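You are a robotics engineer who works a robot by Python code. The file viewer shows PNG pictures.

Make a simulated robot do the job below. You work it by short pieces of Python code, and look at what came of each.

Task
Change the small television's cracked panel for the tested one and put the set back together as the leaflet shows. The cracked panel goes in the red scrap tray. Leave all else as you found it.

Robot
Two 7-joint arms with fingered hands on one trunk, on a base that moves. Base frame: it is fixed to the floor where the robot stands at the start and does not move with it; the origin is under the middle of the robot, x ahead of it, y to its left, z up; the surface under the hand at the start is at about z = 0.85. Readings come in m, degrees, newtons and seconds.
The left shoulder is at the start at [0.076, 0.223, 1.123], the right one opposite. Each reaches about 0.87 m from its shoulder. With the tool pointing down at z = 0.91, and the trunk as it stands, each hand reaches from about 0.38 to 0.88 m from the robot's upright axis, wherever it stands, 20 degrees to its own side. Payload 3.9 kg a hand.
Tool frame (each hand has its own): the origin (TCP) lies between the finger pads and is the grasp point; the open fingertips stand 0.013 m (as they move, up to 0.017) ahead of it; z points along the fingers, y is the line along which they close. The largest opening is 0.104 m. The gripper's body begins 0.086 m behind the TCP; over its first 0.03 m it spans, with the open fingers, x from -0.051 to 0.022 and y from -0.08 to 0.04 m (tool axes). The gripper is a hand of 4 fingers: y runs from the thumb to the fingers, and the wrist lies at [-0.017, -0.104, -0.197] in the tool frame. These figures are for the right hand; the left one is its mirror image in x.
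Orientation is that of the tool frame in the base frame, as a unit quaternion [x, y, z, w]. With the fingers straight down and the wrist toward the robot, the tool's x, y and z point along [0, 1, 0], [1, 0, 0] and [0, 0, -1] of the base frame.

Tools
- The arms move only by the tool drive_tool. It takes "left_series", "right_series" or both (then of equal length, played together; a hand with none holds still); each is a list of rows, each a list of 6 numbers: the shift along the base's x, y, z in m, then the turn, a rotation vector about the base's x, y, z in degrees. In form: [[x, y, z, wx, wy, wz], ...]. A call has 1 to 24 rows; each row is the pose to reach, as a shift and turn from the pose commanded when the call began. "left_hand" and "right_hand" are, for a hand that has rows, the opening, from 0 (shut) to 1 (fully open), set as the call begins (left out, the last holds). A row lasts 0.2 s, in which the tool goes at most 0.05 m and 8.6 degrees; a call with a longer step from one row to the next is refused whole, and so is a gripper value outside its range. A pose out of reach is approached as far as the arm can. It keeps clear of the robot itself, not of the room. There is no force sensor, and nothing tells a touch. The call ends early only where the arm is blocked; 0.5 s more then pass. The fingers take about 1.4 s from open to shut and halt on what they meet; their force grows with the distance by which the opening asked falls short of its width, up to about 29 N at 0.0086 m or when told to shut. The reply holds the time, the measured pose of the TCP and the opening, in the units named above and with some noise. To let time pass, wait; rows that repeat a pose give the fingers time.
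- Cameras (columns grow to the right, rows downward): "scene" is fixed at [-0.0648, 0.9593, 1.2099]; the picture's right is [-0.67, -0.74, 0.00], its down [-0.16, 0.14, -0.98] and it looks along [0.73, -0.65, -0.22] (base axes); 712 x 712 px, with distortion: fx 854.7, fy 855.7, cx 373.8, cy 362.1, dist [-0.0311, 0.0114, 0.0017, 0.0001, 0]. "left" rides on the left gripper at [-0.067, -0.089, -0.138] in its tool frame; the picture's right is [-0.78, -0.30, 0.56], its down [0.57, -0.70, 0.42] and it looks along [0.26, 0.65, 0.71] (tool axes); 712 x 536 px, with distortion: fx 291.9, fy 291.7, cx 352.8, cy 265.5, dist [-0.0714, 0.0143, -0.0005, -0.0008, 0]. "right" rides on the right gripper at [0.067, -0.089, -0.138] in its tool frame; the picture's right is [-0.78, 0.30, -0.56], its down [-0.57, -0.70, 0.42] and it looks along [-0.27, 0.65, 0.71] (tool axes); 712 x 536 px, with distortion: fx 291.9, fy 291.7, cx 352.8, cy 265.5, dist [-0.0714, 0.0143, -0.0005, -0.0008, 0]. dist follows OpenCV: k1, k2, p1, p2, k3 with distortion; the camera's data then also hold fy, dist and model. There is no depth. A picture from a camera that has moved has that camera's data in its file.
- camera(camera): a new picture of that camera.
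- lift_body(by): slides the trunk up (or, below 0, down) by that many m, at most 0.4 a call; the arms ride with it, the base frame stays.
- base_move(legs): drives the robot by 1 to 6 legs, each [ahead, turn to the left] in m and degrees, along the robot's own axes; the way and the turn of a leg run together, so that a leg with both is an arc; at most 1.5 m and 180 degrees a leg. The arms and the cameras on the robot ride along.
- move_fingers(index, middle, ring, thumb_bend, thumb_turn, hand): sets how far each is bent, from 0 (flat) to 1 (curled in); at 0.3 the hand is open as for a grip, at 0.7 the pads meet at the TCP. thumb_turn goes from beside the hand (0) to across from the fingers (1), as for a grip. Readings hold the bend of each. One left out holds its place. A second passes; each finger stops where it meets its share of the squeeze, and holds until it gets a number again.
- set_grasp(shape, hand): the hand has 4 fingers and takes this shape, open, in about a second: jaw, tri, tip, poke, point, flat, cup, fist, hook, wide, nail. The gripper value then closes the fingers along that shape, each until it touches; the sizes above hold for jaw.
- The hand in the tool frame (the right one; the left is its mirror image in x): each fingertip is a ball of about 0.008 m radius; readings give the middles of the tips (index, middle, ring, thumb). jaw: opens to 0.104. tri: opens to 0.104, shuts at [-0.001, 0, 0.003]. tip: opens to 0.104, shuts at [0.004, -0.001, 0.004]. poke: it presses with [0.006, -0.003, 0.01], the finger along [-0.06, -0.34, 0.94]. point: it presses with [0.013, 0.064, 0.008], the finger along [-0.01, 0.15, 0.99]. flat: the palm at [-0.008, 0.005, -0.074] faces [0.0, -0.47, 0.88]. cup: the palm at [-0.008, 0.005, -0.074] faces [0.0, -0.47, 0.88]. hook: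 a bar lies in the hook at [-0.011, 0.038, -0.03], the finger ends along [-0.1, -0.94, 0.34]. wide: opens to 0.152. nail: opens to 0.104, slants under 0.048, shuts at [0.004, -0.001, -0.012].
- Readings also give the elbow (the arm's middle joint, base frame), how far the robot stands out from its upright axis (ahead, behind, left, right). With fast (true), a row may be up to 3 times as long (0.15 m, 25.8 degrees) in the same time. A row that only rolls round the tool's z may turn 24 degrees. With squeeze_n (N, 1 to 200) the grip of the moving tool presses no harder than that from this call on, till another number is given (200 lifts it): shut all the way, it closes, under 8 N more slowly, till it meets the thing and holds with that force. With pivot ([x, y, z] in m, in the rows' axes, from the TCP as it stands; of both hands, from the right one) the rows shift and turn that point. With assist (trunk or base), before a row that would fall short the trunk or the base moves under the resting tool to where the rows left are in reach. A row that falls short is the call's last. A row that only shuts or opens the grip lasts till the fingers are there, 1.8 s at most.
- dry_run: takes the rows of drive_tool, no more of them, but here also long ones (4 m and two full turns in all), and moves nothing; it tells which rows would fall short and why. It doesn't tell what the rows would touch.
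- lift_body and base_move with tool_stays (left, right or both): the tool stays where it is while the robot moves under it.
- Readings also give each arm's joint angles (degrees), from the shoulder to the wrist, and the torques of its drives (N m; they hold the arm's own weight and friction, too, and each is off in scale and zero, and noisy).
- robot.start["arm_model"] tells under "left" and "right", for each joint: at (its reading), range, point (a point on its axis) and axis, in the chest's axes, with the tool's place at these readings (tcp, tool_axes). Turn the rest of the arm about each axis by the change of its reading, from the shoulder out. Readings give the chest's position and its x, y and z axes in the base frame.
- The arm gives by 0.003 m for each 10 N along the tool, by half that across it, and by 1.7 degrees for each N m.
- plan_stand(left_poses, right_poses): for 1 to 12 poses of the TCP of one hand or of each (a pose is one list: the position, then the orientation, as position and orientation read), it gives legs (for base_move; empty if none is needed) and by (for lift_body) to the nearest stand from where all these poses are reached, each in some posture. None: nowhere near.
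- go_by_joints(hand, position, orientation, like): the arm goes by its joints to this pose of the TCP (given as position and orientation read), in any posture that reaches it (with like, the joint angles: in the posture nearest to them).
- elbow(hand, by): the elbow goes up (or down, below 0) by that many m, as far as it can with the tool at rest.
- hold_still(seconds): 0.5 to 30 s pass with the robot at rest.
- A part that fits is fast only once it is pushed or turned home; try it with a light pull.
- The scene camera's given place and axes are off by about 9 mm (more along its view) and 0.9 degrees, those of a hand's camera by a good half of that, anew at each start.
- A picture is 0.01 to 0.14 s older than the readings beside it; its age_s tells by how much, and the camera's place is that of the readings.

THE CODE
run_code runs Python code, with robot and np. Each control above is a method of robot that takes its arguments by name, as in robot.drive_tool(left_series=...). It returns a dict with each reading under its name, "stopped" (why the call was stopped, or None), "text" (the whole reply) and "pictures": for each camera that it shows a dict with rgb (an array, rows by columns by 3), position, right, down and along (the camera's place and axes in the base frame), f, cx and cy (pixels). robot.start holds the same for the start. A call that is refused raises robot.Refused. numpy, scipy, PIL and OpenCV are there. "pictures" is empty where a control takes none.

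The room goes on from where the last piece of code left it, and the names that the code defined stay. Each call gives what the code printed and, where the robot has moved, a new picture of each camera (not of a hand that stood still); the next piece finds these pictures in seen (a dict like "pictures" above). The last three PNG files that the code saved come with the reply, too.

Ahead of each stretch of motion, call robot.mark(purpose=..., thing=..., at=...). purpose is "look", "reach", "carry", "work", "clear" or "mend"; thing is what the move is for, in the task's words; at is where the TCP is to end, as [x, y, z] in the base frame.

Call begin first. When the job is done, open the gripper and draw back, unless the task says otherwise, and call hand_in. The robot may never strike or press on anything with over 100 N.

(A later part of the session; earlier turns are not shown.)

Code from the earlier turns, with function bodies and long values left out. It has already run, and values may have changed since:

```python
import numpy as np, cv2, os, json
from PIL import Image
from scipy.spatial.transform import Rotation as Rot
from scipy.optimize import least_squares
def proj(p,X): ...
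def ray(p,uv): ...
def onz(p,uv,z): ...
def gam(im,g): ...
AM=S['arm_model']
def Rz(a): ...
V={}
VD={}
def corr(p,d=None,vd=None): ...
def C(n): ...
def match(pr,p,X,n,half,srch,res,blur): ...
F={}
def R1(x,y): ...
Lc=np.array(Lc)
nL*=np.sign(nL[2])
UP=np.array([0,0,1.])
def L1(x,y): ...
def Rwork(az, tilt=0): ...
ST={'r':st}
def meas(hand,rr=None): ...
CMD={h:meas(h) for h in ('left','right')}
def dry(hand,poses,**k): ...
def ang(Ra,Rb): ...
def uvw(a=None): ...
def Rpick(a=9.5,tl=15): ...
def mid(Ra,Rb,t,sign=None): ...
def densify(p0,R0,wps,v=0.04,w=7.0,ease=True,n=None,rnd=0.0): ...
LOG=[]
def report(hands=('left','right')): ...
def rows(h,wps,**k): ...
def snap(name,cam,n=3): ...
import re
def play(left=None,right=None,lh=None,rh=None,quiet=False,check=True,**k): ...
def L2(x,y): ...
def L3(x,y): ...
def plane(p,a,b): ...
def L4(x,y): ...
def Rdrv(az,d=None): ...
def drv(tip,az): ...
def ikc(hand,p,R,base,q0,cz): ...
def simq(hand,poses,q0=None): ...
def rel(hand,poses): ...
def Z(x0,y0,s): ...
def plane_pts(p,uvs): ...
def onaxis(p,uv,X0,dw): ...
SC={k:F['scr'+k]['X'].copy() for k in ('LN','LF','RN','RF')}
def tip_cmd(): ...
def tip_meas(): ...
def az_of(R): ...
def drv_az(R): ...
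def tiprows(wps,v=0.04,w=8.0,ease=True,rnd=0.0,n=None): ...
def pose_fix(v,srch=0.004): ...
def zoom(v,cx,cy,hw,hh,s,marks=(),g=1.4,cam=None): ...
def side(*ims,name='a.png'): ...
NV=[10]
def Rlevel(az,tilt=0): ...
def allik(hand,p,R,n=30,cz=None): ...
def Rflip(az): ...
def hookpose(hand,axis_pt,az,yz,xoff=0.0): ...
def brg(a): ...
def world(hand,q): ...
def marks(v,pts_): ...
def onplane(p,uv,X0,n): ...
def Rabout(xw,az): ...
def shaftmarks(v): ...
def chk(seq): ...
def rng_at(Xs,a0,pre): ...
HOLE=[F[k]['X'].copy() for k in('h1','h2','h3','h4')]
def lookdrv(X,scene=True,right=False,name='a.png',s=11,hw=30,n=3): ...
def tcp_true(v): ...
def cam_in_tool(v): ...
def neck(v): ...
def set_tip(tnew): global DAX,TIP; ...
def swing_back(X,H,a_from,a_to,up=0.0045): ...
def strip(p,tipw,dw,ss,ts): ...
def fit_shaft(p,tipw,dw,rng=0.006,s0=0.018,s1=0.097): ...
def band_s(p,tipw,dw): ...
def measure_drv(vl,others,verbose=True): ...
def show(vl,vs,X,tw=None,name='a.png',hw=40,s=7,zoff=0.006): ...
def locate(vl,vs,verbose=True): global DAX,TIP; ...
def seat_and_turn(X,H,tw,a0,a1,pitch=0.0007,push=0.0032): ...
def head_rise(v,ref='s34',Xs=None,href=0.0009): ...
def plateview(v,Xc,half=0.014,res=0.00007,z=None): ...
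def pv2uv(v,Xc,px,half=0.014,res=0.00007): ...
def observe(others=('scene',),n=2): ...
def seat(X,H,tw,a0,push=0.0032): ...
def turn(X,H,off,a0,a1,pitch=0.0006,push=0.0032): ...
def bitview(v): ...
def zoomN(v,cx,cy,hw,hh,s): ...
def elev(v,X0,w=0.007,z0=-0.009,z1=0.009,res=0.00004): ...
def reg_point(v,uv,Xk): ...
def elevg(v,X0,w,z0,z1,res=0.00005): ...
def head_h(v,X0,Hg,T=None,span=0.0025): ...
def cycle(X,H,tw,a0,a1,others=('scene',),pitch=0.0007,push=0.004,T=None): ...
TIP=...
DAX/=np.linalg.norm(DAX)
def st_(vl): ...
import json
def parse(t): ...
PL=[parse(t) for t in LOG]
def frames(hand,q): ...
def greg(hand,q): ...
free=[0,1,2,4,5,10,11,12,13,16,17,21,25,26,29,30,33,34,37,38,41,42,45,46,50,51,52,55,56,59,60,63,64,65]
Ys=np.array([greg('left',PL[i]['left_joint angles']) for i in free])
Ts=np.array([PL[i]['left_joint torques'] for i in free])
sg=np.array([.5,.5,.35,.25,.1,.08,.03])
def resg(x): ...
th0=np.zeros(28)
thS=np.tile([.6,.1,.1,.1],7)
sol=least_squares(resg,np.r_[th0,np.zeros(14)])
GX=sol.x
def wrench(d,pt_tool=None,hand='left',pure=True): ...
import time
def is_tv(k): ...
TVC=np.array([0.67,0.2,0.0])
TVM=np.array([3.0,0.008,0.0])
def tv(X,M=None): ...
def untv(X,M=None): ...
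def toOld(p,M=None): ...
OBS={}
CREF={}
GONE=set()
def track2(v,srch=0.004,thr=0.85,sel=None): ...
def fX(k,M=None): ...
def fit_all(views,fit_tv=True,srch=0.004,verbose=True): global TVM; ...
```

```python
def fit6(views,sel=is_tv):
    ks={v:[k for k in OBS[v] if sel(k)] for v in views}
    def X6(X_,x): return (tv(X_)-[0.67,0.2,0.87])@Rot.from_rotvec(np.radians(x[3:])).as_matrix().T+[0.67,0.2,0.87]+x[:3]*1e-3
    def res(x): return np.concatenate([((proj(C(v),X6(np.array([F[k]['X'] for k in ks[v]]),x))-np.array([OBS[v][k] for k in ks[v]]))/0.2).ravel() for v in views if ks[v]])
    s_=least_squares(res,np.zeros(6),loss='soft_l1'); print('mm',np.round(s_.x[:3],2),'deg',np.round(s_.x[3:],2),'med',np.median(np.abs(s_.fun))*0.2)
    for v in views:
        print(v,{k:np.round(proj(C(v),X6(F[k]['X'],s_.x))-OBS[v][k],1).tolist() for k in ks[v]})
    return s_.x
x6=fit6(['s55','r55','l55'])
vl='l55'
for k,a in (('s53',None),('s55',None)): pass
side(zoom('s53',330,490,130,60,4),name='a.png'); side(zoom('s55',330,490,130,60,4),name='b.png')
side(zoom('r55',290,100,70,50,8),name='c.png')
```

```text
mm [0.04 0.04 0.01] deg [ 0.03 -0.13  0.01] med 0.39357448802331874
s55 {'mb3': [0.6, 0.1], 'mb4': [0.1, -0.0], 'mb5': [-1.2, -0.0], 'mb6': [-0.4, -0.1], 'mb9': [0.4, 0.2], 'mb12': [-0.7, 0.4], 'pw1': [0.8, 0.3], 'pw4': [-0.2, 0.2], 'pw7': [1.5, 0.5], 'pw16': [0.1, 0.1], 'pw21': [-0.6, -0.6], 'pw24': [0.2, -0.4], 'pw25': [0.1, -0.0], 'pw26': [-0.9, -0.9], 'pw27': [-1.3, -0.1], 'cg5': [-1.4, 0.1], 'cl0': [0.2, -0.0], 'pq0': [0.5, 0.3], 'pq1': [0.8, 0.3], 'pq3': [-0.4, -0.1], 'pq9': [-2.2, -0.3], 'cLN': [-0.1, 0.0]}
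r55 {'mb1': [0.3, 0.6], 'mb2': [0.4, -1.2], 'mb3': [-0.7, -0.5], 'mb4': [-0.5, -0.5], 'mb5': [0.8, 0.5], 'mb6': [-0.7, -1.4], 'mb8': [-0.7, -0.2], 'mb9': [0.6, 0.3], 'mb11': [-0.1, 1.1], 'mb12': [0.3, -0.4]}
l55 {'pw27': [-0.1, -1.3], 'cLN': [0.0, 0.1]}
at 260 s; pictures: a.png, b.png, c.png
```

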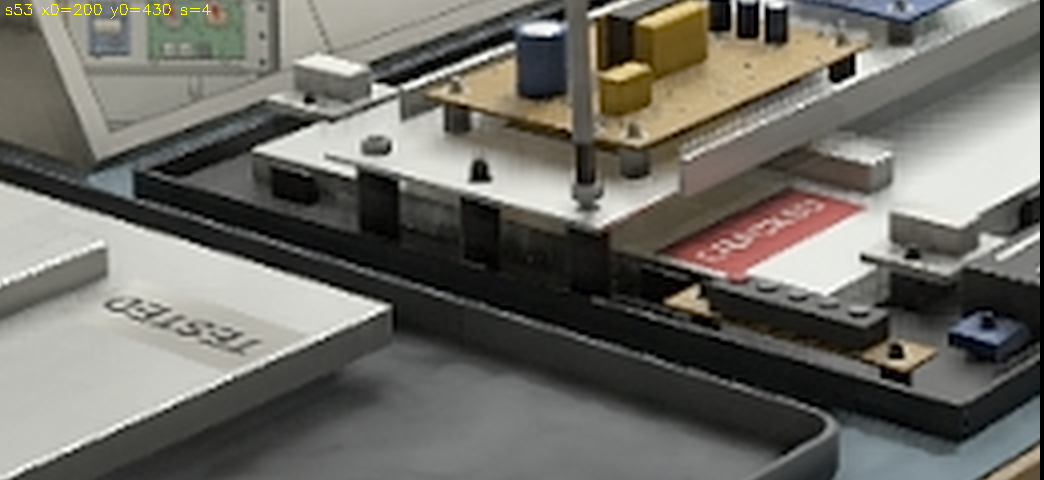

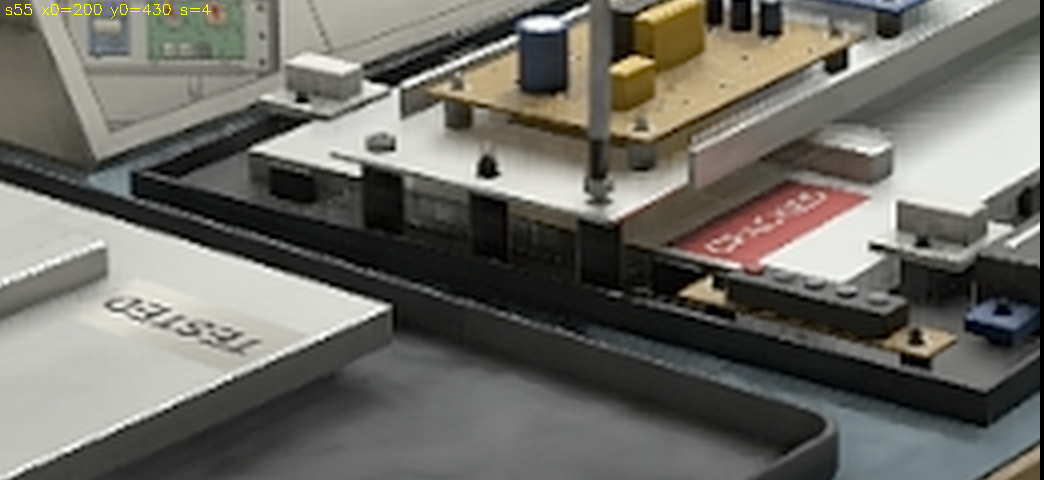

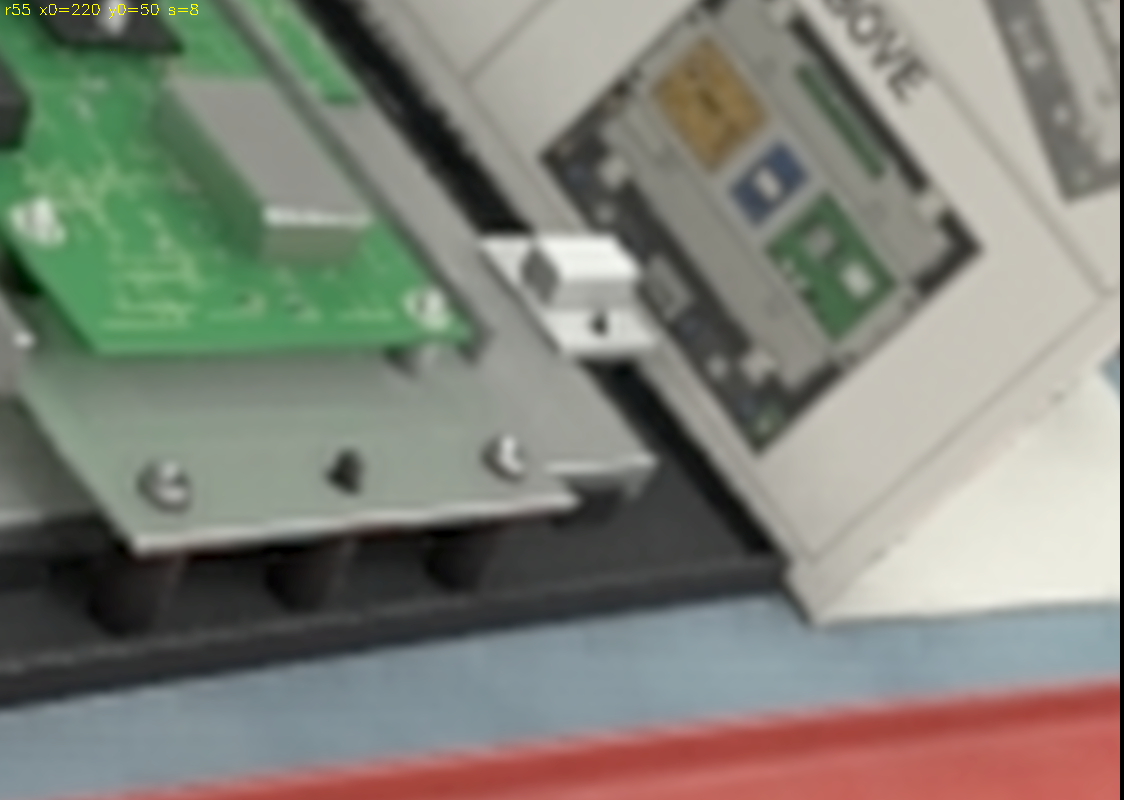

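```python
XL=tv(SC['LN']); pt,Rt=tcp_true('l55'); tipnow=XL+[0,0,0.0035-0.003]
print('tip in hand now',np.round(Rt.T@(tipnow-pt),4),'TIP',TIP)
pm,Rm=meas('left'); print(drv_az(Rm))
Rn=Rz(-2.0)@Rm; pn=tipnow+Rz(-2.0)@(pm-tipnow)+[-0.002,0,0]
robot.mark(purpose='mend',thing='screwdriver in the near-left chassis screw',at=[float(a) for a in pn])
play(rows('left',[(pn,Rn)],n=3,ease=False))
print(wrench(ST['r']))
vl,vs='l56',['s56']; NV[0]=56; snap('l56','left',2); snap('s56','scene',2); fit_all(['l56','s56'],fit_tv=False)
side(zoom('l56',550,25,36,26,12,g=1.3),zoom('s56',350,474,16,16,19,g=1.3),name='a.png')
```

```text
tip in hand now [-0.15    0.0319 -0.0531] TIP [-0.15137612  0.01773474 -0.05331877]
82.56978284462991
left p [0.6269 0.4561 1.0298] err mm [ 0.2 -0.2  0. ] deg [-0.33 -0.21 -0.67] w 0.0116 q [41.6, 49.8, -77.4, 114.0, -18.4, -108.8, 18.2] tq [12.55, 4.25, 7.68, 3.39, -1.39, -0.57, 0.01]
t 261.0 stopped None chest [0.1164, 0.1727, 1.2822]
(array([-0.19397254, -0.91241568, -0.26329012]), np.float64(-0.08096589003919961), np.float64(1.2580782418435172))
l56 tv 2 med 0.82 static 26 med 0.10 (array([-0.3, -0.5, -0.1]), array([-0.17, -0.08,  0.01]))
s56 tv 22 med 0.62 static 40 med 0.15 
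TVM [ 2.6222  0.0097 -0.003 ]
at 261 s; pictures: scene, a.png
```

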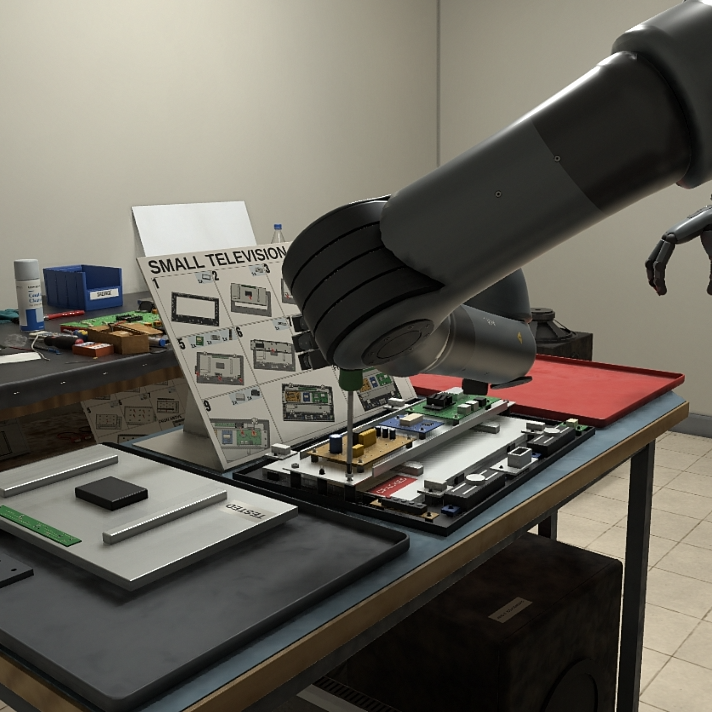

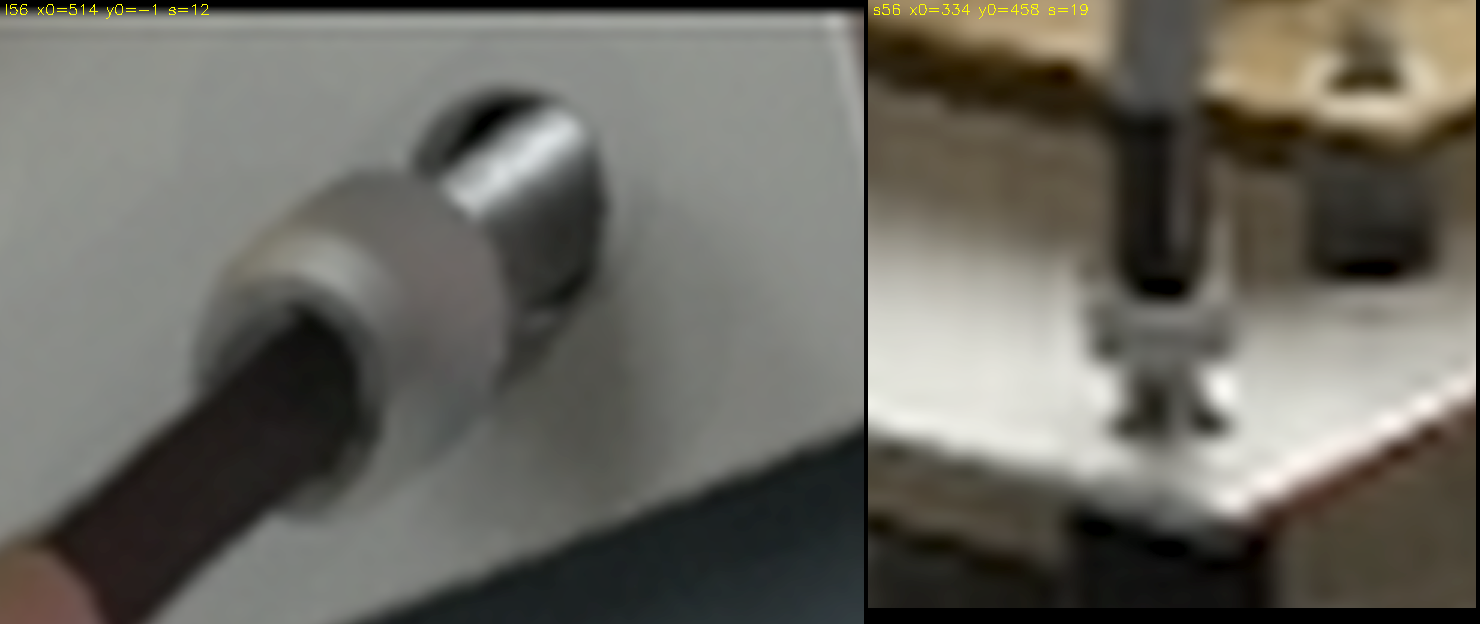

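```python
TIP_old=TIP.copy()
pt,Rt=tcp_true('l56'); set_tip(Rt.T@(XL+[0,0,0.004]-pt)); print(TIP,DAX)
tw,dw,th,dh,Q,sb=measure_drv('l56',['s56']); print(tw,dw,tw-XL)
set_tip(th); print(TIP,DAX,Rt@DAX)
side(elev('l56',XL,z1=0.014),elev('s56',XL,z1=0.014),elev('l55',XL,z1=0.014),elev('s55',XL,z1=0.014),name='a.png')
print(HOLE)
for az in (0,20,40,60,80,100,120):
    print(az,dry('left',[(CMD['left'][0]+[0,0,0.04],CMD['left'][1]),drv(np.r_[HOLE[0][:2],0.92],az),drv(np.r_[HOLE[0][:2],0.865],az)])[:200])
```

```text
[-0.14813752  0.0332179  -0.0521322 ] [-0.96136647  0.23471618  0.14381528]
l56 q [3.1 2.8] R [0.003, 0.00285] band 0.1271 tip in hand [-0.1474  0.0328 -0.0519] dir [-0.956  0.261  0.133]
[0.62091707 0.38170337 0.88927766] [ 0.07828512 -0.0329067  -0.99638777] [-0.0001763   0.00041734  0.00477766]
[-0.1473695   0.03282602 -0.05187415] [-0.96133124  0.23349977  0.14601405] [ 0.05351673 -0.0149803  -0.99845458]
[array([0.70242792, 0.72906777, 0.85960221]), array([0.69726716, 0.75846918, 0.86020143]), array([0.73177716, 0.73394514, 0.8591412 ]), array([0.72680384, 0.76357095, 0.85972483])]
0 every row is in reach
left fingertips at the last pose, as now bent (base frame): [[0.724, 0.733, 1.008], [0.725, 0.733, 1.027], [0.72, 0.72, 1.046], [0.749, 0.74, 1.007]]
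20 every row is in reach
left fingertips at the last pose, as now bent (base frame): [[0.722, 0.74, 1.008], [0.723, 0.74, 1.027], [0.722, 0.726, 1.046], [0.743, 0.755, 1.007]]
40 every row is in reach
left fingertips at the last pose, as now bent (base frame): [[0.717, 0.746, 1.008], [0.718, 0.746, 1.027], [0.722, 0.733, 1.046], [0.732, 0.767, 1.007]]
60 every row is in reach
left fingertips at the last pose, as now bent (base frame): [[0.71, 0.75, 1.008], [0.711, 0.75, 1.027], [0.72, 0.739, 1.046], [0.717, 0.775, 1.007]]
80 every row is in reach
left fingertips at the last pose, as now bent (base frame): [[0.703, 0.751, 1.008], [0.704, 0.752, 1.027], [0.715, 0.744, 1.046], [0.701, 0.777, 1.007]]
100 every row is in reach
left fingertips at the last pose, as now bent (base frame): [[0.696, 0.749, 1.008], [0.696, 0.75, 1.027], [0.71, 0.747, 1.046], [0.685, 0.773, 1.007]]
120 every row is in reach
left fingertips at the last pose, as now bent (base frame): [[0.69, 0.746, 1.008], [0.69, 0.747, 1.027], [0.703, 0.749, 1.046], [0.671, 0.764, 1.007]]
at 261 s; pictures: scene, a.png
```

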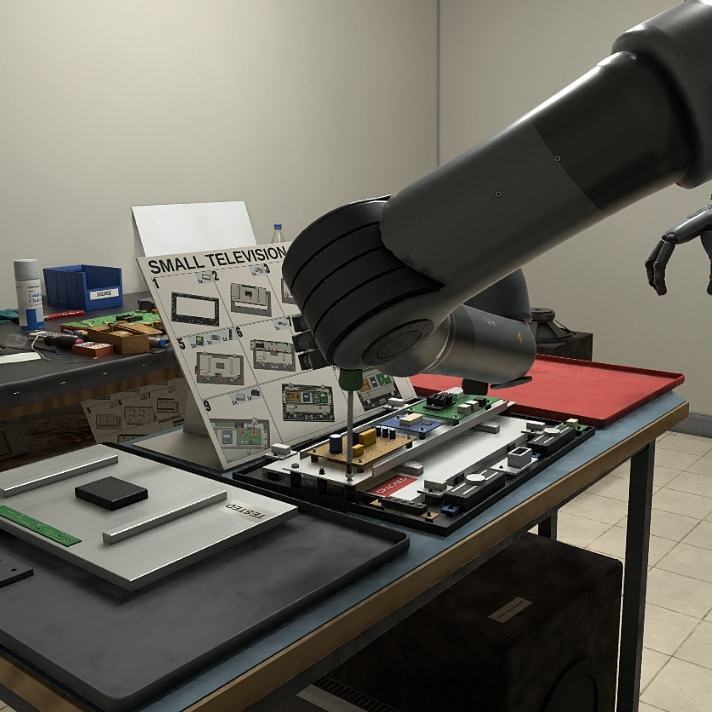

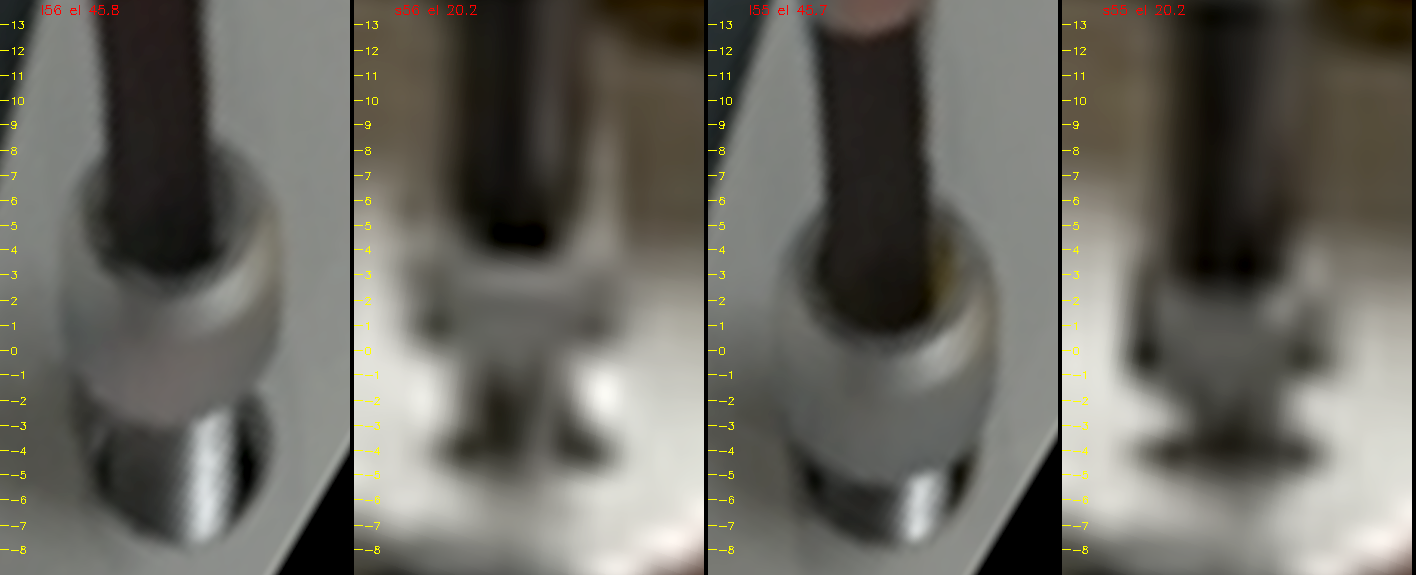

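```python
DAX=(Rt.T@dw+DAX)/np.linalg.norm(Rt.T@dw+DAX)
t0=tip_cmd(); a0=drv_az(CMD['left'][1]); print(t0,a0)
wp=[(t0+[0,0,0.012],a0,0.003,1.5),(t0+[0,0,0.032],a0,0.007)]
robot.mark(purpose='carry',thing='near-left chassis screw',at=[float(a) for a in drv(np.r_[HOLE[0][:2],0.87],60)[0]])
play(tiprows(wp,ease=False)); print(wrench(ST['r']))
def observe(others=('scene',),n=2):
    NV[0]+=1; k=NV[0]; vl='l%d'%k; snap(vl,'left',n); vs=[]
    for c in others:
        v=c[0]+str(k); snap(v,c,n); vs.append(v)
    fit_all([vl]+[v for v in vs if v[0]=='r'],fit_tv=False,verbose=False)
    if len(OBS[vl])<6: print('few features',vl,len(OBS[vl]))
    return vl,vs
vl,vs=observe(); tw=locate(vl,vs)
side(elev(vl,tw,z0=-0.036,z1=0.006,res=0.00006),elev(vs[0],tw,z0=-0.036,z1=0.006,res=0.00006),name='a.png')
```

```text
[0.62044218 0.38287209 0.88817314] 81.41543705792083
left p [0.6379 0.4552 1.0608] err mm [ 1.7  1.5 -1.6] deg [-0.03 -0.02  0.1 ] w 0.0117 q [44.4, 49.4, -74.0, 115.3, -13.4, -111.0, 11.6] tq [13.36, 4.01, 7.58, 3.61, -1.41, -0.38, 0.05]
t 262.7 stopped None chest [0.1167, 0.173, 1.2822]
(array([ 0.21581705, -0.15978356, -0.48818804]), np.float64(-0.032120061763390155), np.float64(1.1486007996575487))
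l57 q [2.8 3. ] R [0.003, 0.0027] band 0.1261 tip in hand [-0.1472  0.0336 -0.0504] dir [-0.95   0.274  0.148]
at 263 s; pictures: scene, left, a.png
```

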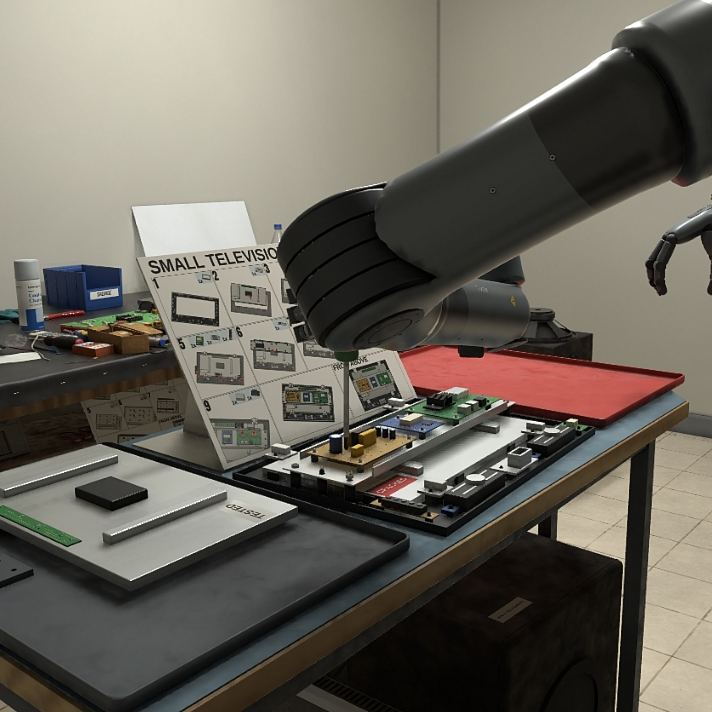

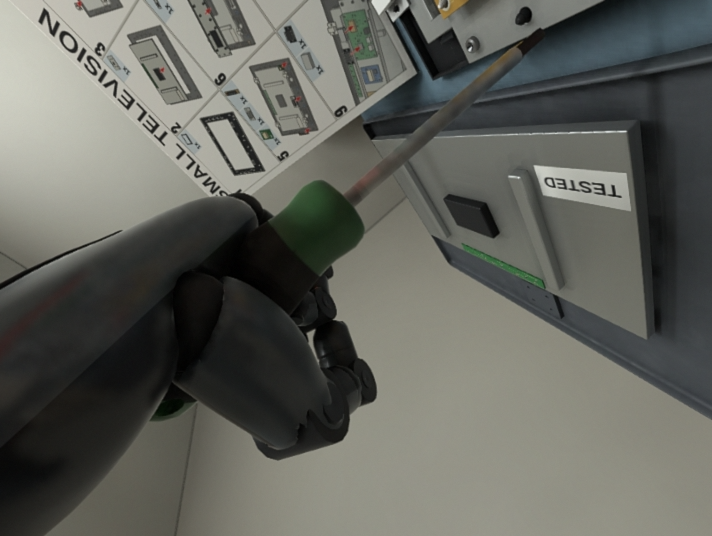

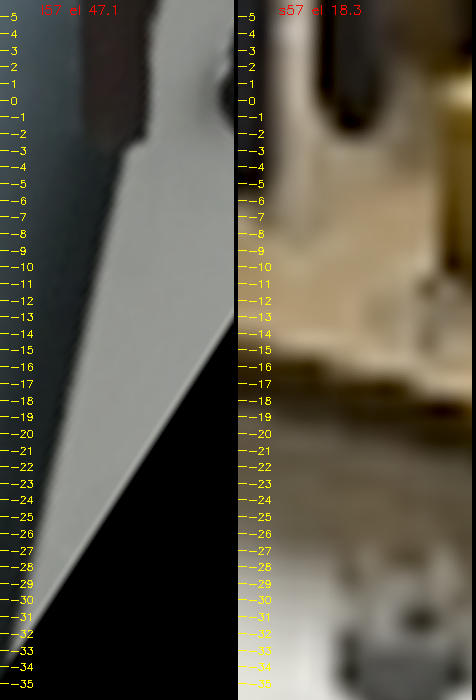

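```python
side(elev('s57',XL,z1=0.014),elev('s56',XL,z1=0.014),elev('s55',XL,z1=0.014),elev('s50',SC['LN'],z1=0.014),elev('s44',SC['LN'],z1=0.014),elev('s0',SC['LN'],z1=0.014),name='a.png')
```

```text
at 263 s; pictures: none, as the robot has not moved
```

```python
side(elev('s57',XL,z1=0.014),elev('s56',XL,z1=0.014),elev('s55',XL,z1=0.014),elev('s50',SC['LN'],z1=0.014),elev('s44',SC['LN'],z1=0.014),elev('s0',SC['LN'],z1=0.014),name='e57.png')
```

```text
at 263 s; pictures: none, as the robot has not moved
```

```python
side(*[elev(v,X_,z1=0.014,res=0.00005) for v,X_ in(('s57',XL),('s56',XL),('s55',XL),('s50',SC['LN']),('s44',SC['LN']),('s0',SC['LN']))],name='e57b.png')
```

```text
at 263 s; pictures: e57b.png
```

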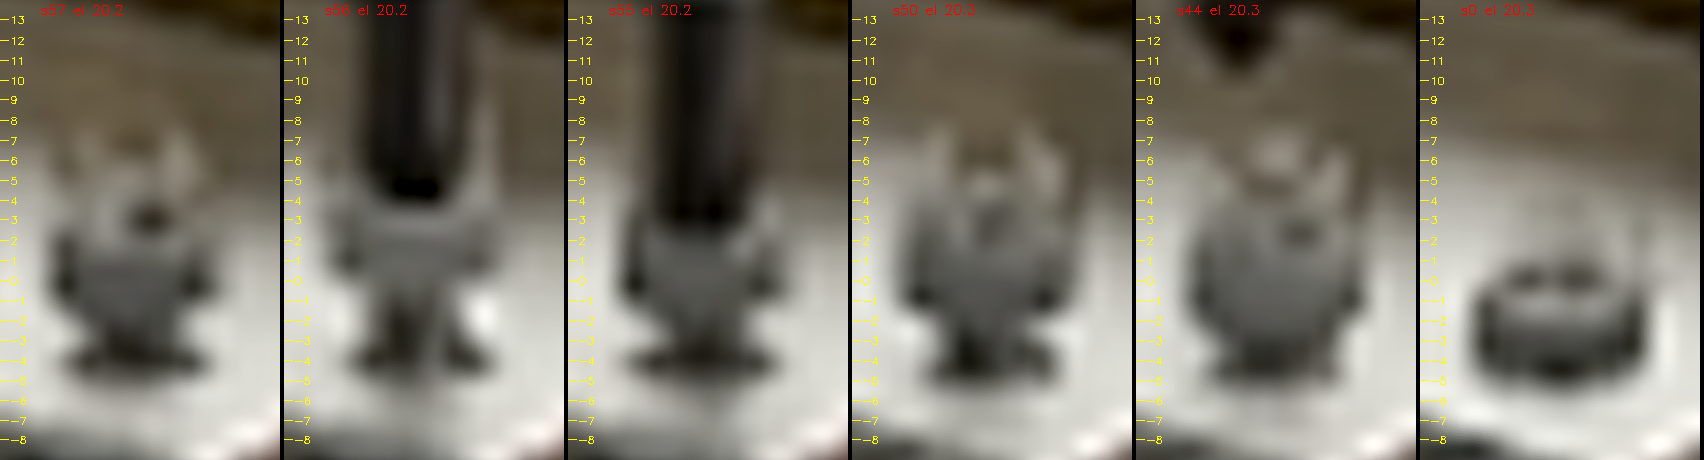

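```python
SN={k:tv(v) for k,v in SC.items()}
def short(t_):
    m=re.search(r'fall short: row (\d+)',t_); return int(m.group(1)) if m else None
Xs=SN['LF']
for a0 in (-100,-90,-80,-70,-60):
    pre=[drv(Xs+[0,0,0.01],a) for a in np.linspace(60,a0,5)]
    azs=list(np.arange(a0,a0+19*16,16)); t_=dry('left',pre+[drv(Xs,a) for a in azs]); i=short(t_)
    print(a0,i,(azs[i-1-5] if i and i>5 else None),t_[:230].replace('\n',' '))
print(TIP,DAX)
print(robot.start.get('text','')[:1500])
```

```text
-100 5 None left hand would fall short: row 5, 6, 7, 22, 23, 24 (row 5: joint 6 at its end (1 is at the shoulder); short by 0.023 m and 19.0 degrees; no clear posture reaches the last pose from here; it does with the base 0.1 m ahead and 0.0 
-90 5 None left hand would fall short: row 5, 6, 21, 22, 23, 24 (row 5: joint 6 at its end (1 is at the shoulder); short by 0.008 m and 7.0 degrees; no clear posture reaches the last pose from here; it does with the base 0.2 m ahead and 0.0 
-80 22 176 left hand would fall short: row 22, 23, 24 (row 22: joint 3, 6 at its end (1 is at the shoulder); short by 0.021 m and 16.0 degrees; no clear posture reaches the last pose from here; it does with the base 0.2 m ahead and 0.0 to th
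-70 21 170 left hand would fall short: row 21, 22, 23, 24 (row 21: joint 3, 6 at its end (1 is at the shoulder); short by 0.014 m and 11.0 degrees; no clear posture reaches the last pose from here; it does with the base 0.2 m ahead and 0.0 t
-60 20 164 left hand would fall short: row 20, 21, 22, 23, 24 (row 20: joint 3, 6 at its end (1 is at the shoulder); short by 0.007 m and 5.0 degrees; no clear posture reaches the last pose from here; it does with the base 0.2 m ahead and 0.
[-0.14717085  0.03360833 -0.05035636] [-0.95651926  0.25132462  0.14800959]
time_s: 0.0
left_position: [0.4548, 0.4383, 1.2028]
left_orientation: [0.707, 0.707, 0.0, 0.0]
left_width: 0.1041
left_shape: jaw
left_bend: [0.3, 0.3, 0.3, 0.3, 0.98]
left_fingertips: [[-0.0121, 0.0597, 0.0035], [0.0106, 0.0601, 0.0036], [0.0348, 0.0592, 0.0005], [-0.0001, -0.0596, 0.0005]]
left_joint angles: [15.7, 87.6, 33.3, 111.8, 90.0, -102.2, 24.5]
left_joint torques: [7.99, 11.77, 6.84, -0.75, -0.89, 0.71, 0.09]
left_elbow: [0.1226, 0.5081, 1.1348]
right_position: [0.5049, -0.0089, 1.0785]
right_orientation: [0.707, 0.707, 0.001, 0.001]
right_width: 0.104
right_shape: jaw
right_bend: [0.3, 0.3, 0.3, 0.3, 0.98]
right_fingertips: [[0.0116, 0.0595, 0.0034], [-0.0107, 0.0593, 0.0044], [-0.0348, 0.0592, 0.0006], [0.0001, -0.0603, 0.0017]]
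right_joint angles: [89.8, 52.9, -54.5, 106.1, -109.9, 95.5, -111.5]
right_joint torques: [15.57, 5.0, 9.01, -3.09, -0.23, -0.34, 0.01]
right_elbow: [0.34, -0.355, 1.2051]
trunk travel left (down, up): [-0.575, 0.365]
robot x, y, heading: [-0.0022, -0.0004, -0.2]
stands out: [0.583, 0.235, 0.576, 0.423]
chest position: [0.0011, 0.0, 1.1225]
chest axes: [[1.0, 0.0, -0.0002], [0.0, 1.0, -0.0001], [0.0002, 0.0001, 1.0]]
at 263 s; pictures: scene
```

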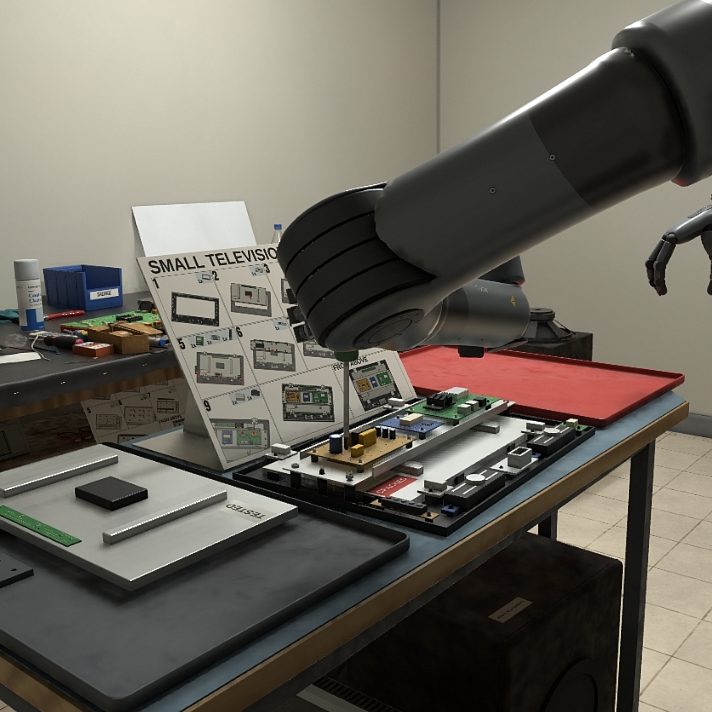

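```python
def virt(pose,Bn,dz=0.0):
    """the pose which, from the present stand, is like `pose` from stand Bn with the trunk dz higher"""
    B0=ST['r']['robot x, y, heading']; Rr=Rz(B0[2]-Bn[2]); p,R=pose
    return (Rr@(np.array(p)-[Bn[0],Bn[1],dz])+[B0[0],B0[1],0],Rr@R)
def range_v(Xs,Bn,dz=0.0):
    b=Bn[2]; out=[]
    pre=[virt(drv(Xs+[0,0,0.01],b+a),Bn,dz) for a in (60,20)]
    azs=list(b+np.arange(-20,-20-22*6,-6)); t_=dry('left',pre+[virt(drv(Xs,a),Bn,dz) for a in azs]); i=short(t_)
    if i is not None and i<=3: return None
    lo=azs[i-2-2] if i else azs[-1]
    pre+=[virt(drv(Xs,a),Bn,dz) for a in (b-20,lo+6,b-10,b+40,b+90)]
    azs=list(b+np.arange(110,110+17*7,7)); t_=dry('left',pre+[virt(drv(Xs,a),Bn,dz) for a in azs]); i=short(t_)
    hi=(azs[i-2-7] if i>8 else None) if i else azs[-1]
    return (round(lo),None if hi is None else round(hi),None if hi is None else round(hi-lo))
B0=ST['r']['robot x, y, heading']; t_=time.time()
for h in (4.2,-10,-25,-40,-50):
    for dz in (0,0.08):
        print(h,dz,{k:range_v(SN[k],[B0[0],B0[1],h],dz) for k in(('LF',) if h>0 else ('LF','RN','RF') if h>-30 else ('RN','RF'))})
print(time.time()-t_)
```

```text
4.2 0 {'LF': (-82, 156, 238)}
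4.2 0.08 {'LF': (-70, 149, 219)}
-10 0 {'LF': (-96, 170, 266), 'RN': (-84, None, None), 'RF': (-60, None, None)}
-10 0.08 {'LF': (-90, 170, 260), 'RN': (-72, None, None), 'RF': (-48, None, None)}
-25 0 {'LF': (-111, None, None), 'RN': (-111, 113, 224), 'RF': (-81, 92, 173)}
-25 0.08 {'LF': (-105, 197, 302), 'RN': (-93, 99, 192), 'RF': (-69, 85, 154)}
-40 0 {'RN': (-132, 126, 258), 'RF': (-102, 119, 221)}
-40 0.08 {'RN': (-120, 126, 246), 'RF': (-90, 105, 195)}
-50 0 {'RN': (-136, 137, 273), 'RF': (-112, 130, 242)}
-50 0.08 {'RN': (-136, 137, 273), 'RF': (-100, 123, 223)}
27.062713384628296
at 263 s; pictures: scene
```

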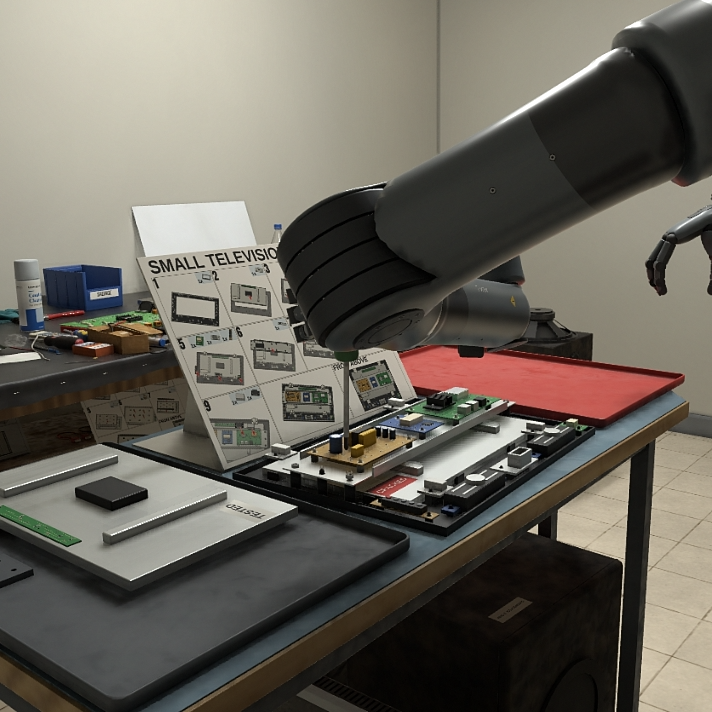

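```python
p=C('r55'); B=np.array([B0[0],B0[1],0])
for uv in((1,243),(20,285),(36,320),(30,345),(5,366)):
    print(uv,[np.round(Rz(-B0[2])@(onz(p,uv,z)-B),3).tolist() for z in(0.05,0.15,0.25)])
for nm,uv in(('leg foot',(171,387)),('leg2 foot',(25,150)),('box a',(22,165)),('box b',(105,262)),('box c',(220,402))):
    print(nm,np.round(onz(p,uv,0),3),np.round(onz(p,uv,0.3),3))
print('table corner',onz(p,(227,362),0.85),onz(p,(20,3),0.85))
Image.fromarray(np.vstack([np.hstack([gam(V['r0']['rgb'],1.3),gam(V['l0']['rgb'],1.3)]),np.hstack([gam(V['r1']['rgb'],1.3),gam(V['r2']['rgb'],1.3)])])).save('a.png')
Image.fromarray(gam(V['s0']['rgb'],1.4)).resize((1068,1068),Image.LANCZOS).save('b.png')
```

```text
(1, 243) [[0.222, 0.146, 0.05], [0.233, 0.086, 0.15], [0.244, 0.026, 0.25]]
(20, 285) [[0.225, 0.001, 0.05], [0.236, -0.046, 0.15], [0.246, -0.093, 0.25]]
(36, 320) [[0.228, -0.115, 0.05], [0.238, -0.152, 0.15], [0.248, -0.189, 0.25]]
(30, 345) [[0.198, -0.179, 0.05], [0.211, -0.21, 0.15], [0.223, -0.241, 0.25]]
(5, 366) [[0.141, -0.209, 0.05], [0.159, -0.238, 0.15], [0.177, -0.266, 0.25]]
leg foot [ 0.606 -0.25   0.   ] [ 0.578 -0.269  0.3  ]
leg2 foot [0.436 0.728 0.   ] [0.452 0.457 0.3  ]
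box a [0.417 0.662 0.   ] [0.438 0.408 0.3  ]
box b [0.555 0.236 0.   ] [0.54  0.092 0.3  ]
box c [ 0.723 -0.369  0.   ] [ 0.665 -0.357  0.3  ]
table corner [ 0.57813045 -0.30365697  0.85      ] [0.51424635 0.17873828 0.85      ]
at 263 s; pictures: a.png, b.png
```

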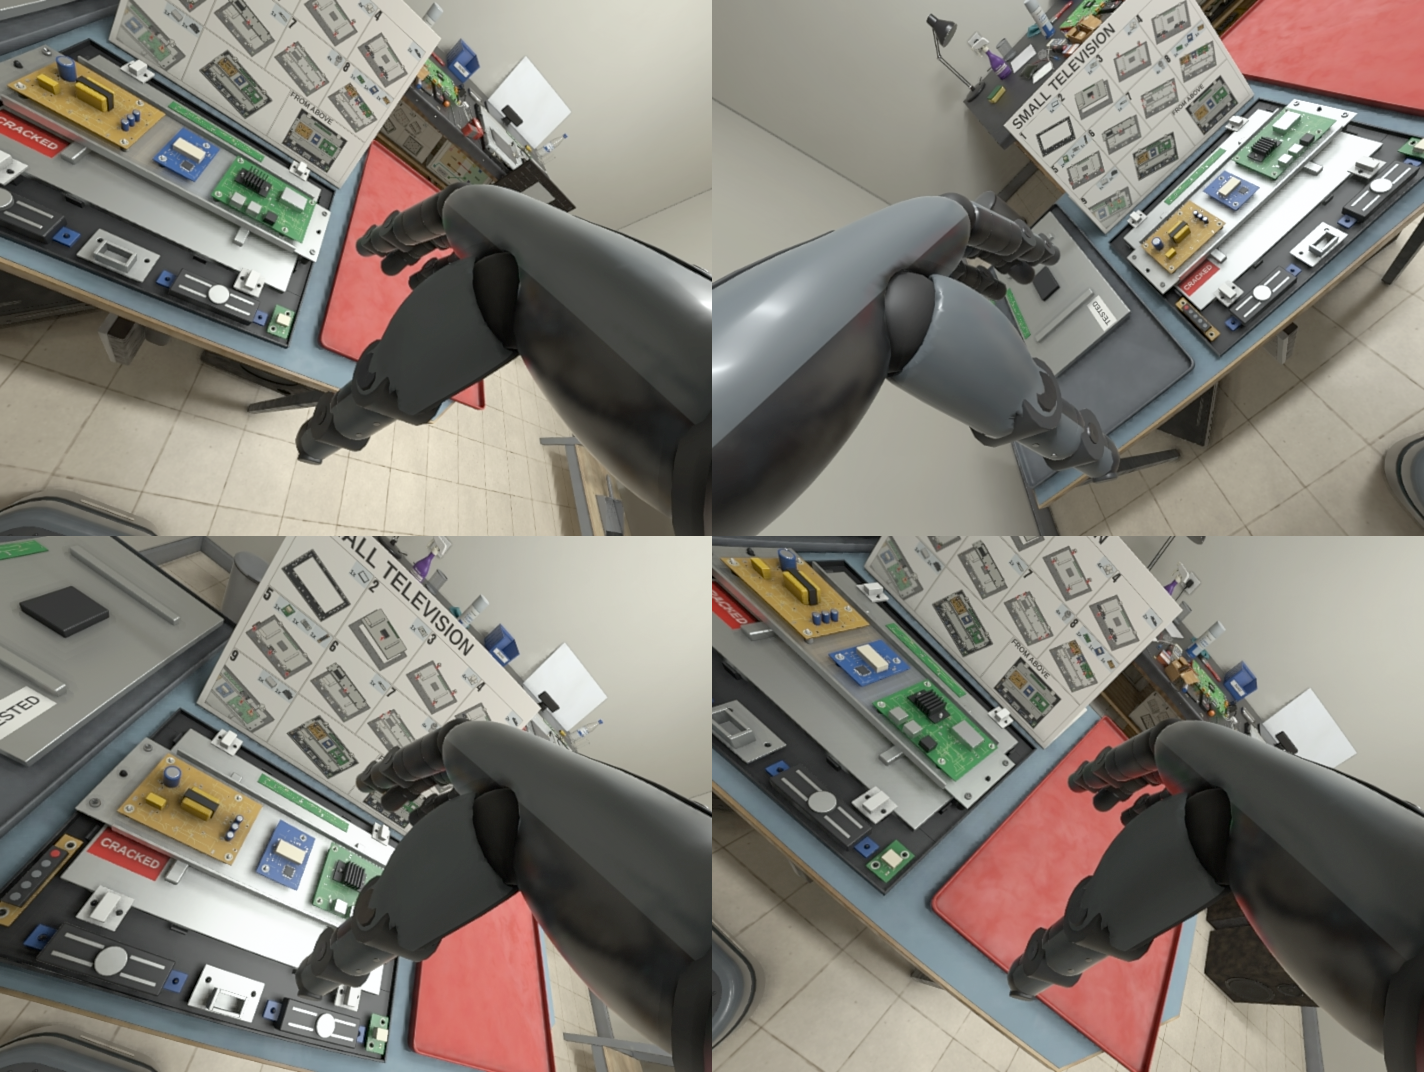

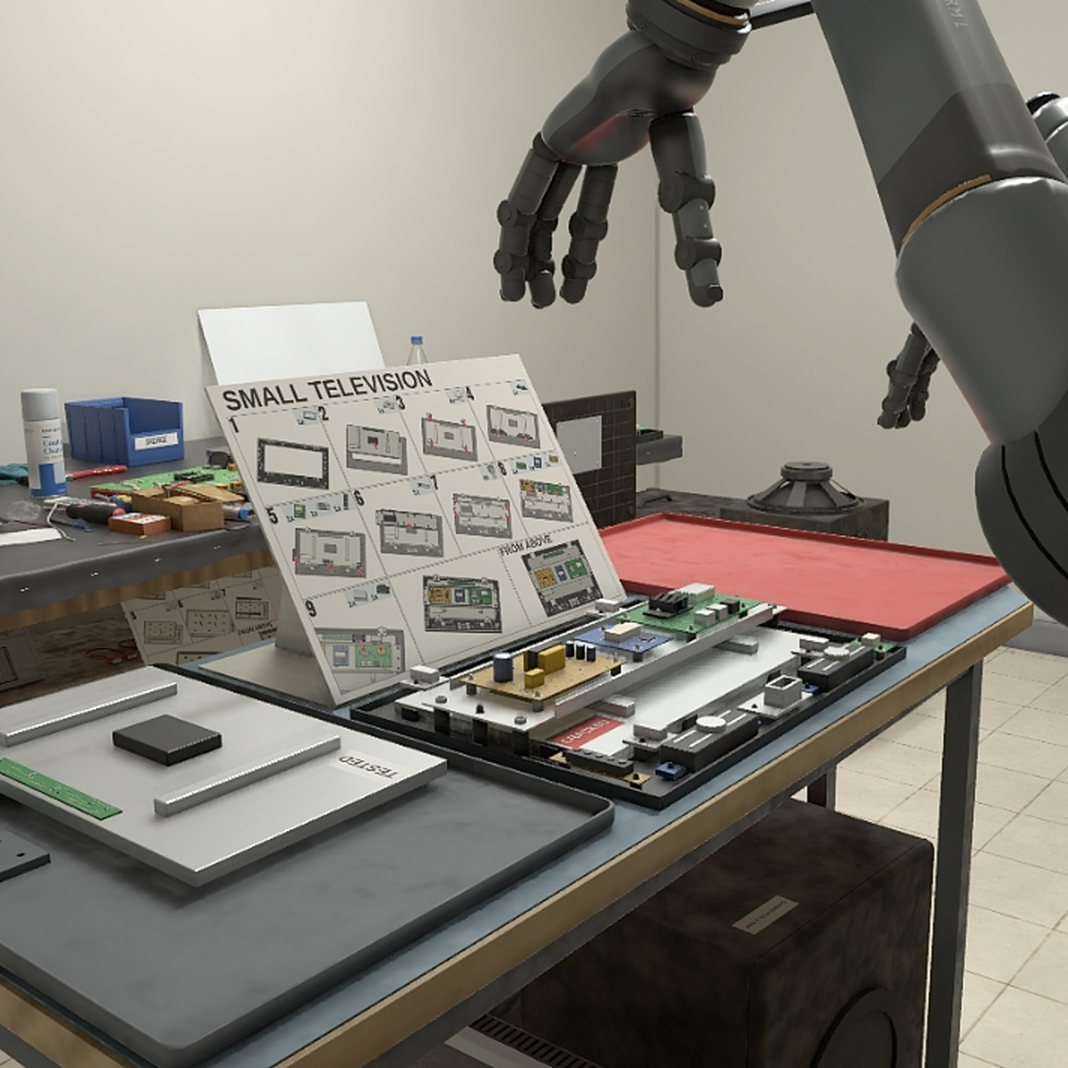

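```python
print(Lc,nL)
SPH={'wrist':(np.array([0.017,-0.104,-0.197]),0.05),'cam':(np.array([-0.067,-0.089,-0.138]),0.035),'palm':(np.array([0.01,-0.03,-0.1]),0.05),'fist':(np.array([0.012,0.015,-0.04]),0.045)}
nLf=nL*np.sign(nL[2]); eL=np.cross(nLf,UP); eL/=np.linalg.norm(eL); eL*=np.sign(eL[1]); uL=np.cross(nLf,eL); uL*=np.sign(uL[2])
La=np.array([0.867,0.02,0.85]); Lb=np.array([0.804,0.428,0.85])
def leaf_d(P):
    a=np.clip((P-Lc)@eL,(La-Lc)@eL,(Lb-Lc)@eL); b=np.clip((P-Lc)@uL,(0.85-Lc[2])/uL[2],(1.125-Lc[2])/uL[2])
    return np.linalg.norm(P-(Lc+a*eL+b*uL))
def leaf_clear(pose,hand='left',sph=None):
    p,R=pose; m=np.array([1,1,1]) if hand=='left' else np.array([-1,1,1])
    return min(leaf_d(p+R@(c*m))-r for c,r in (sph or SPH).values())
for k in('LF','RN','RF'):
    print(k,[(a,round(leaf_clear(drv(SN[k],a))*1e3)) for a in(-140,-125,-110,-100,-90,-80,0,150,170,185,200)])
for Bn in([0.17,0.115,-50],[0.19,0.13,-40],[0.20,0.09,-45],[0.118,0.1756,-17]):
    print(Bn,{k:range_v(SN[k],Bn,0) for k in('LN','LF','RN','RF')})
```

```text
[[0.94664933 0.45019121 1.12831897]
 [1.00865179 0.04055051 1.12825578]
 [0.80374386 0.42771122 0.86971256]
 [0.86683596 0.02060538 0.87208142]] [-0.86294878 -0.13079288  0.48807031]
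Traceback (most recent call last):
  File "code107", line 12, in <module>
    print(k,[(a,round(leaf_clear(drv(SN[k],a))*1e3)) for a in(-140,-125,-110,-100,-90,-80,0,150,170,185,200)])
                      ~~~~~~~~~~^^^^^^^^^^^^^^
  File "code107", line 10, in leaf_clear
    return min(leaf_d(p+R@(c*m))-r for c,r in (sph or SPH).values())
  File "code107", line 10, in <genexpr>
    return min(leaf_d(p+R@(c*m))-r for c,r in (sph or SPH).values())
               ~~~~~~^^^^^^^^^^^
  File "code107", line 6, in leaf_d
    a=np.clip((P-Lc)@eL,(La-Lc)@eL,(Lb-Lc)@eL); b=np.clip((P-Lc)@uL,(0.85-Lc[2])/uL[2],(1.125-Lc[2])/uL[2])
                                                  ~~~~~~~^^^^^^^^^^^^^^^^^^^^^^^^^^^^^^^^^^^^^^^^^^^^^^^^^^
ValueError: operands could not be broadcast together with shapes (4,) (3,) (3,)
at 263 s; pictures: none, as the robot has not moved
```

```python
Lo=Lc[3]; eL=Lc[2]-Lc[3]; wL=np.linalg.norm(eL); eL/=wL; uL=Lc[1]-Lc[3]; hL=np.linalg.norm(uL); uL/=hL
def leaf_d(P):
    a=np.clip((P-Lo)@eL,0,wL); b=np.clip((P-Lo)@uL,-0.02,hL); return np.linalg.norm(P-(Lo+a*eL+b*uL))
for k in('LF','RN','RF'):
    print(k,[(a,round(leaf_clear(drv(SN[k],a))*1e3)) for a in(-140,-125,-110,-100,-90,-80,0,150,170,185,200)])
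for Bn in([0.17,0.115,-50],[0.19,0.13,-40],[0.20,0.09,-45],[0.118,0.1756,-17]):
    print(Bn,{k:range_v(SN[k],Bn,0) for k in('LN','LF','RN','RF')})
```

```text
LF [(-140, 27), (-125, 20), (-110, 20), (-100, 29), (-90, 44), (-80, 62), (0, 106), (150, 126), (170, 84), (185, 59), (200, 40)]
RN [(-140, 71), (-125, 64), (-110, 63), (-100, 67), (-90, 74), (-80, 84), (0, 150), (150, 176), (170, 164), (185, 128), (200, 97)]
RF [(-140, 2), (-125, -4), (-110, -5), (-100, -1), (-90, 6), (-80, 15), (0, 82), (150, 107), (170, 98), (185, 71), (200, 35)]
[0.17, 0.115, -50] {'LN': None, 'LF': (-88, 172, 260), 'RN': (-178, None, None), 'RF': (-130, 158, 288)}
[0.19, 0.13, -40] {'LN': None, 'LF': (-186, None, None), 'RN': (-168, None, None), 'RF': (-132, 140, 272)}
[0.2, 0.09, -45] {'LN': None, 'LF': (-83, 177, 260), 'RN': (-191, None, None), 'RF': (-143, None, None)}
[0.118, 0.1756, -17] {'LN': (-163, None, None), 'LF': (-103, 184, 287), 'RN': (-97, 93, 190), 'RF': (-67, None, None)}
at 263 s; pictures: scene
```

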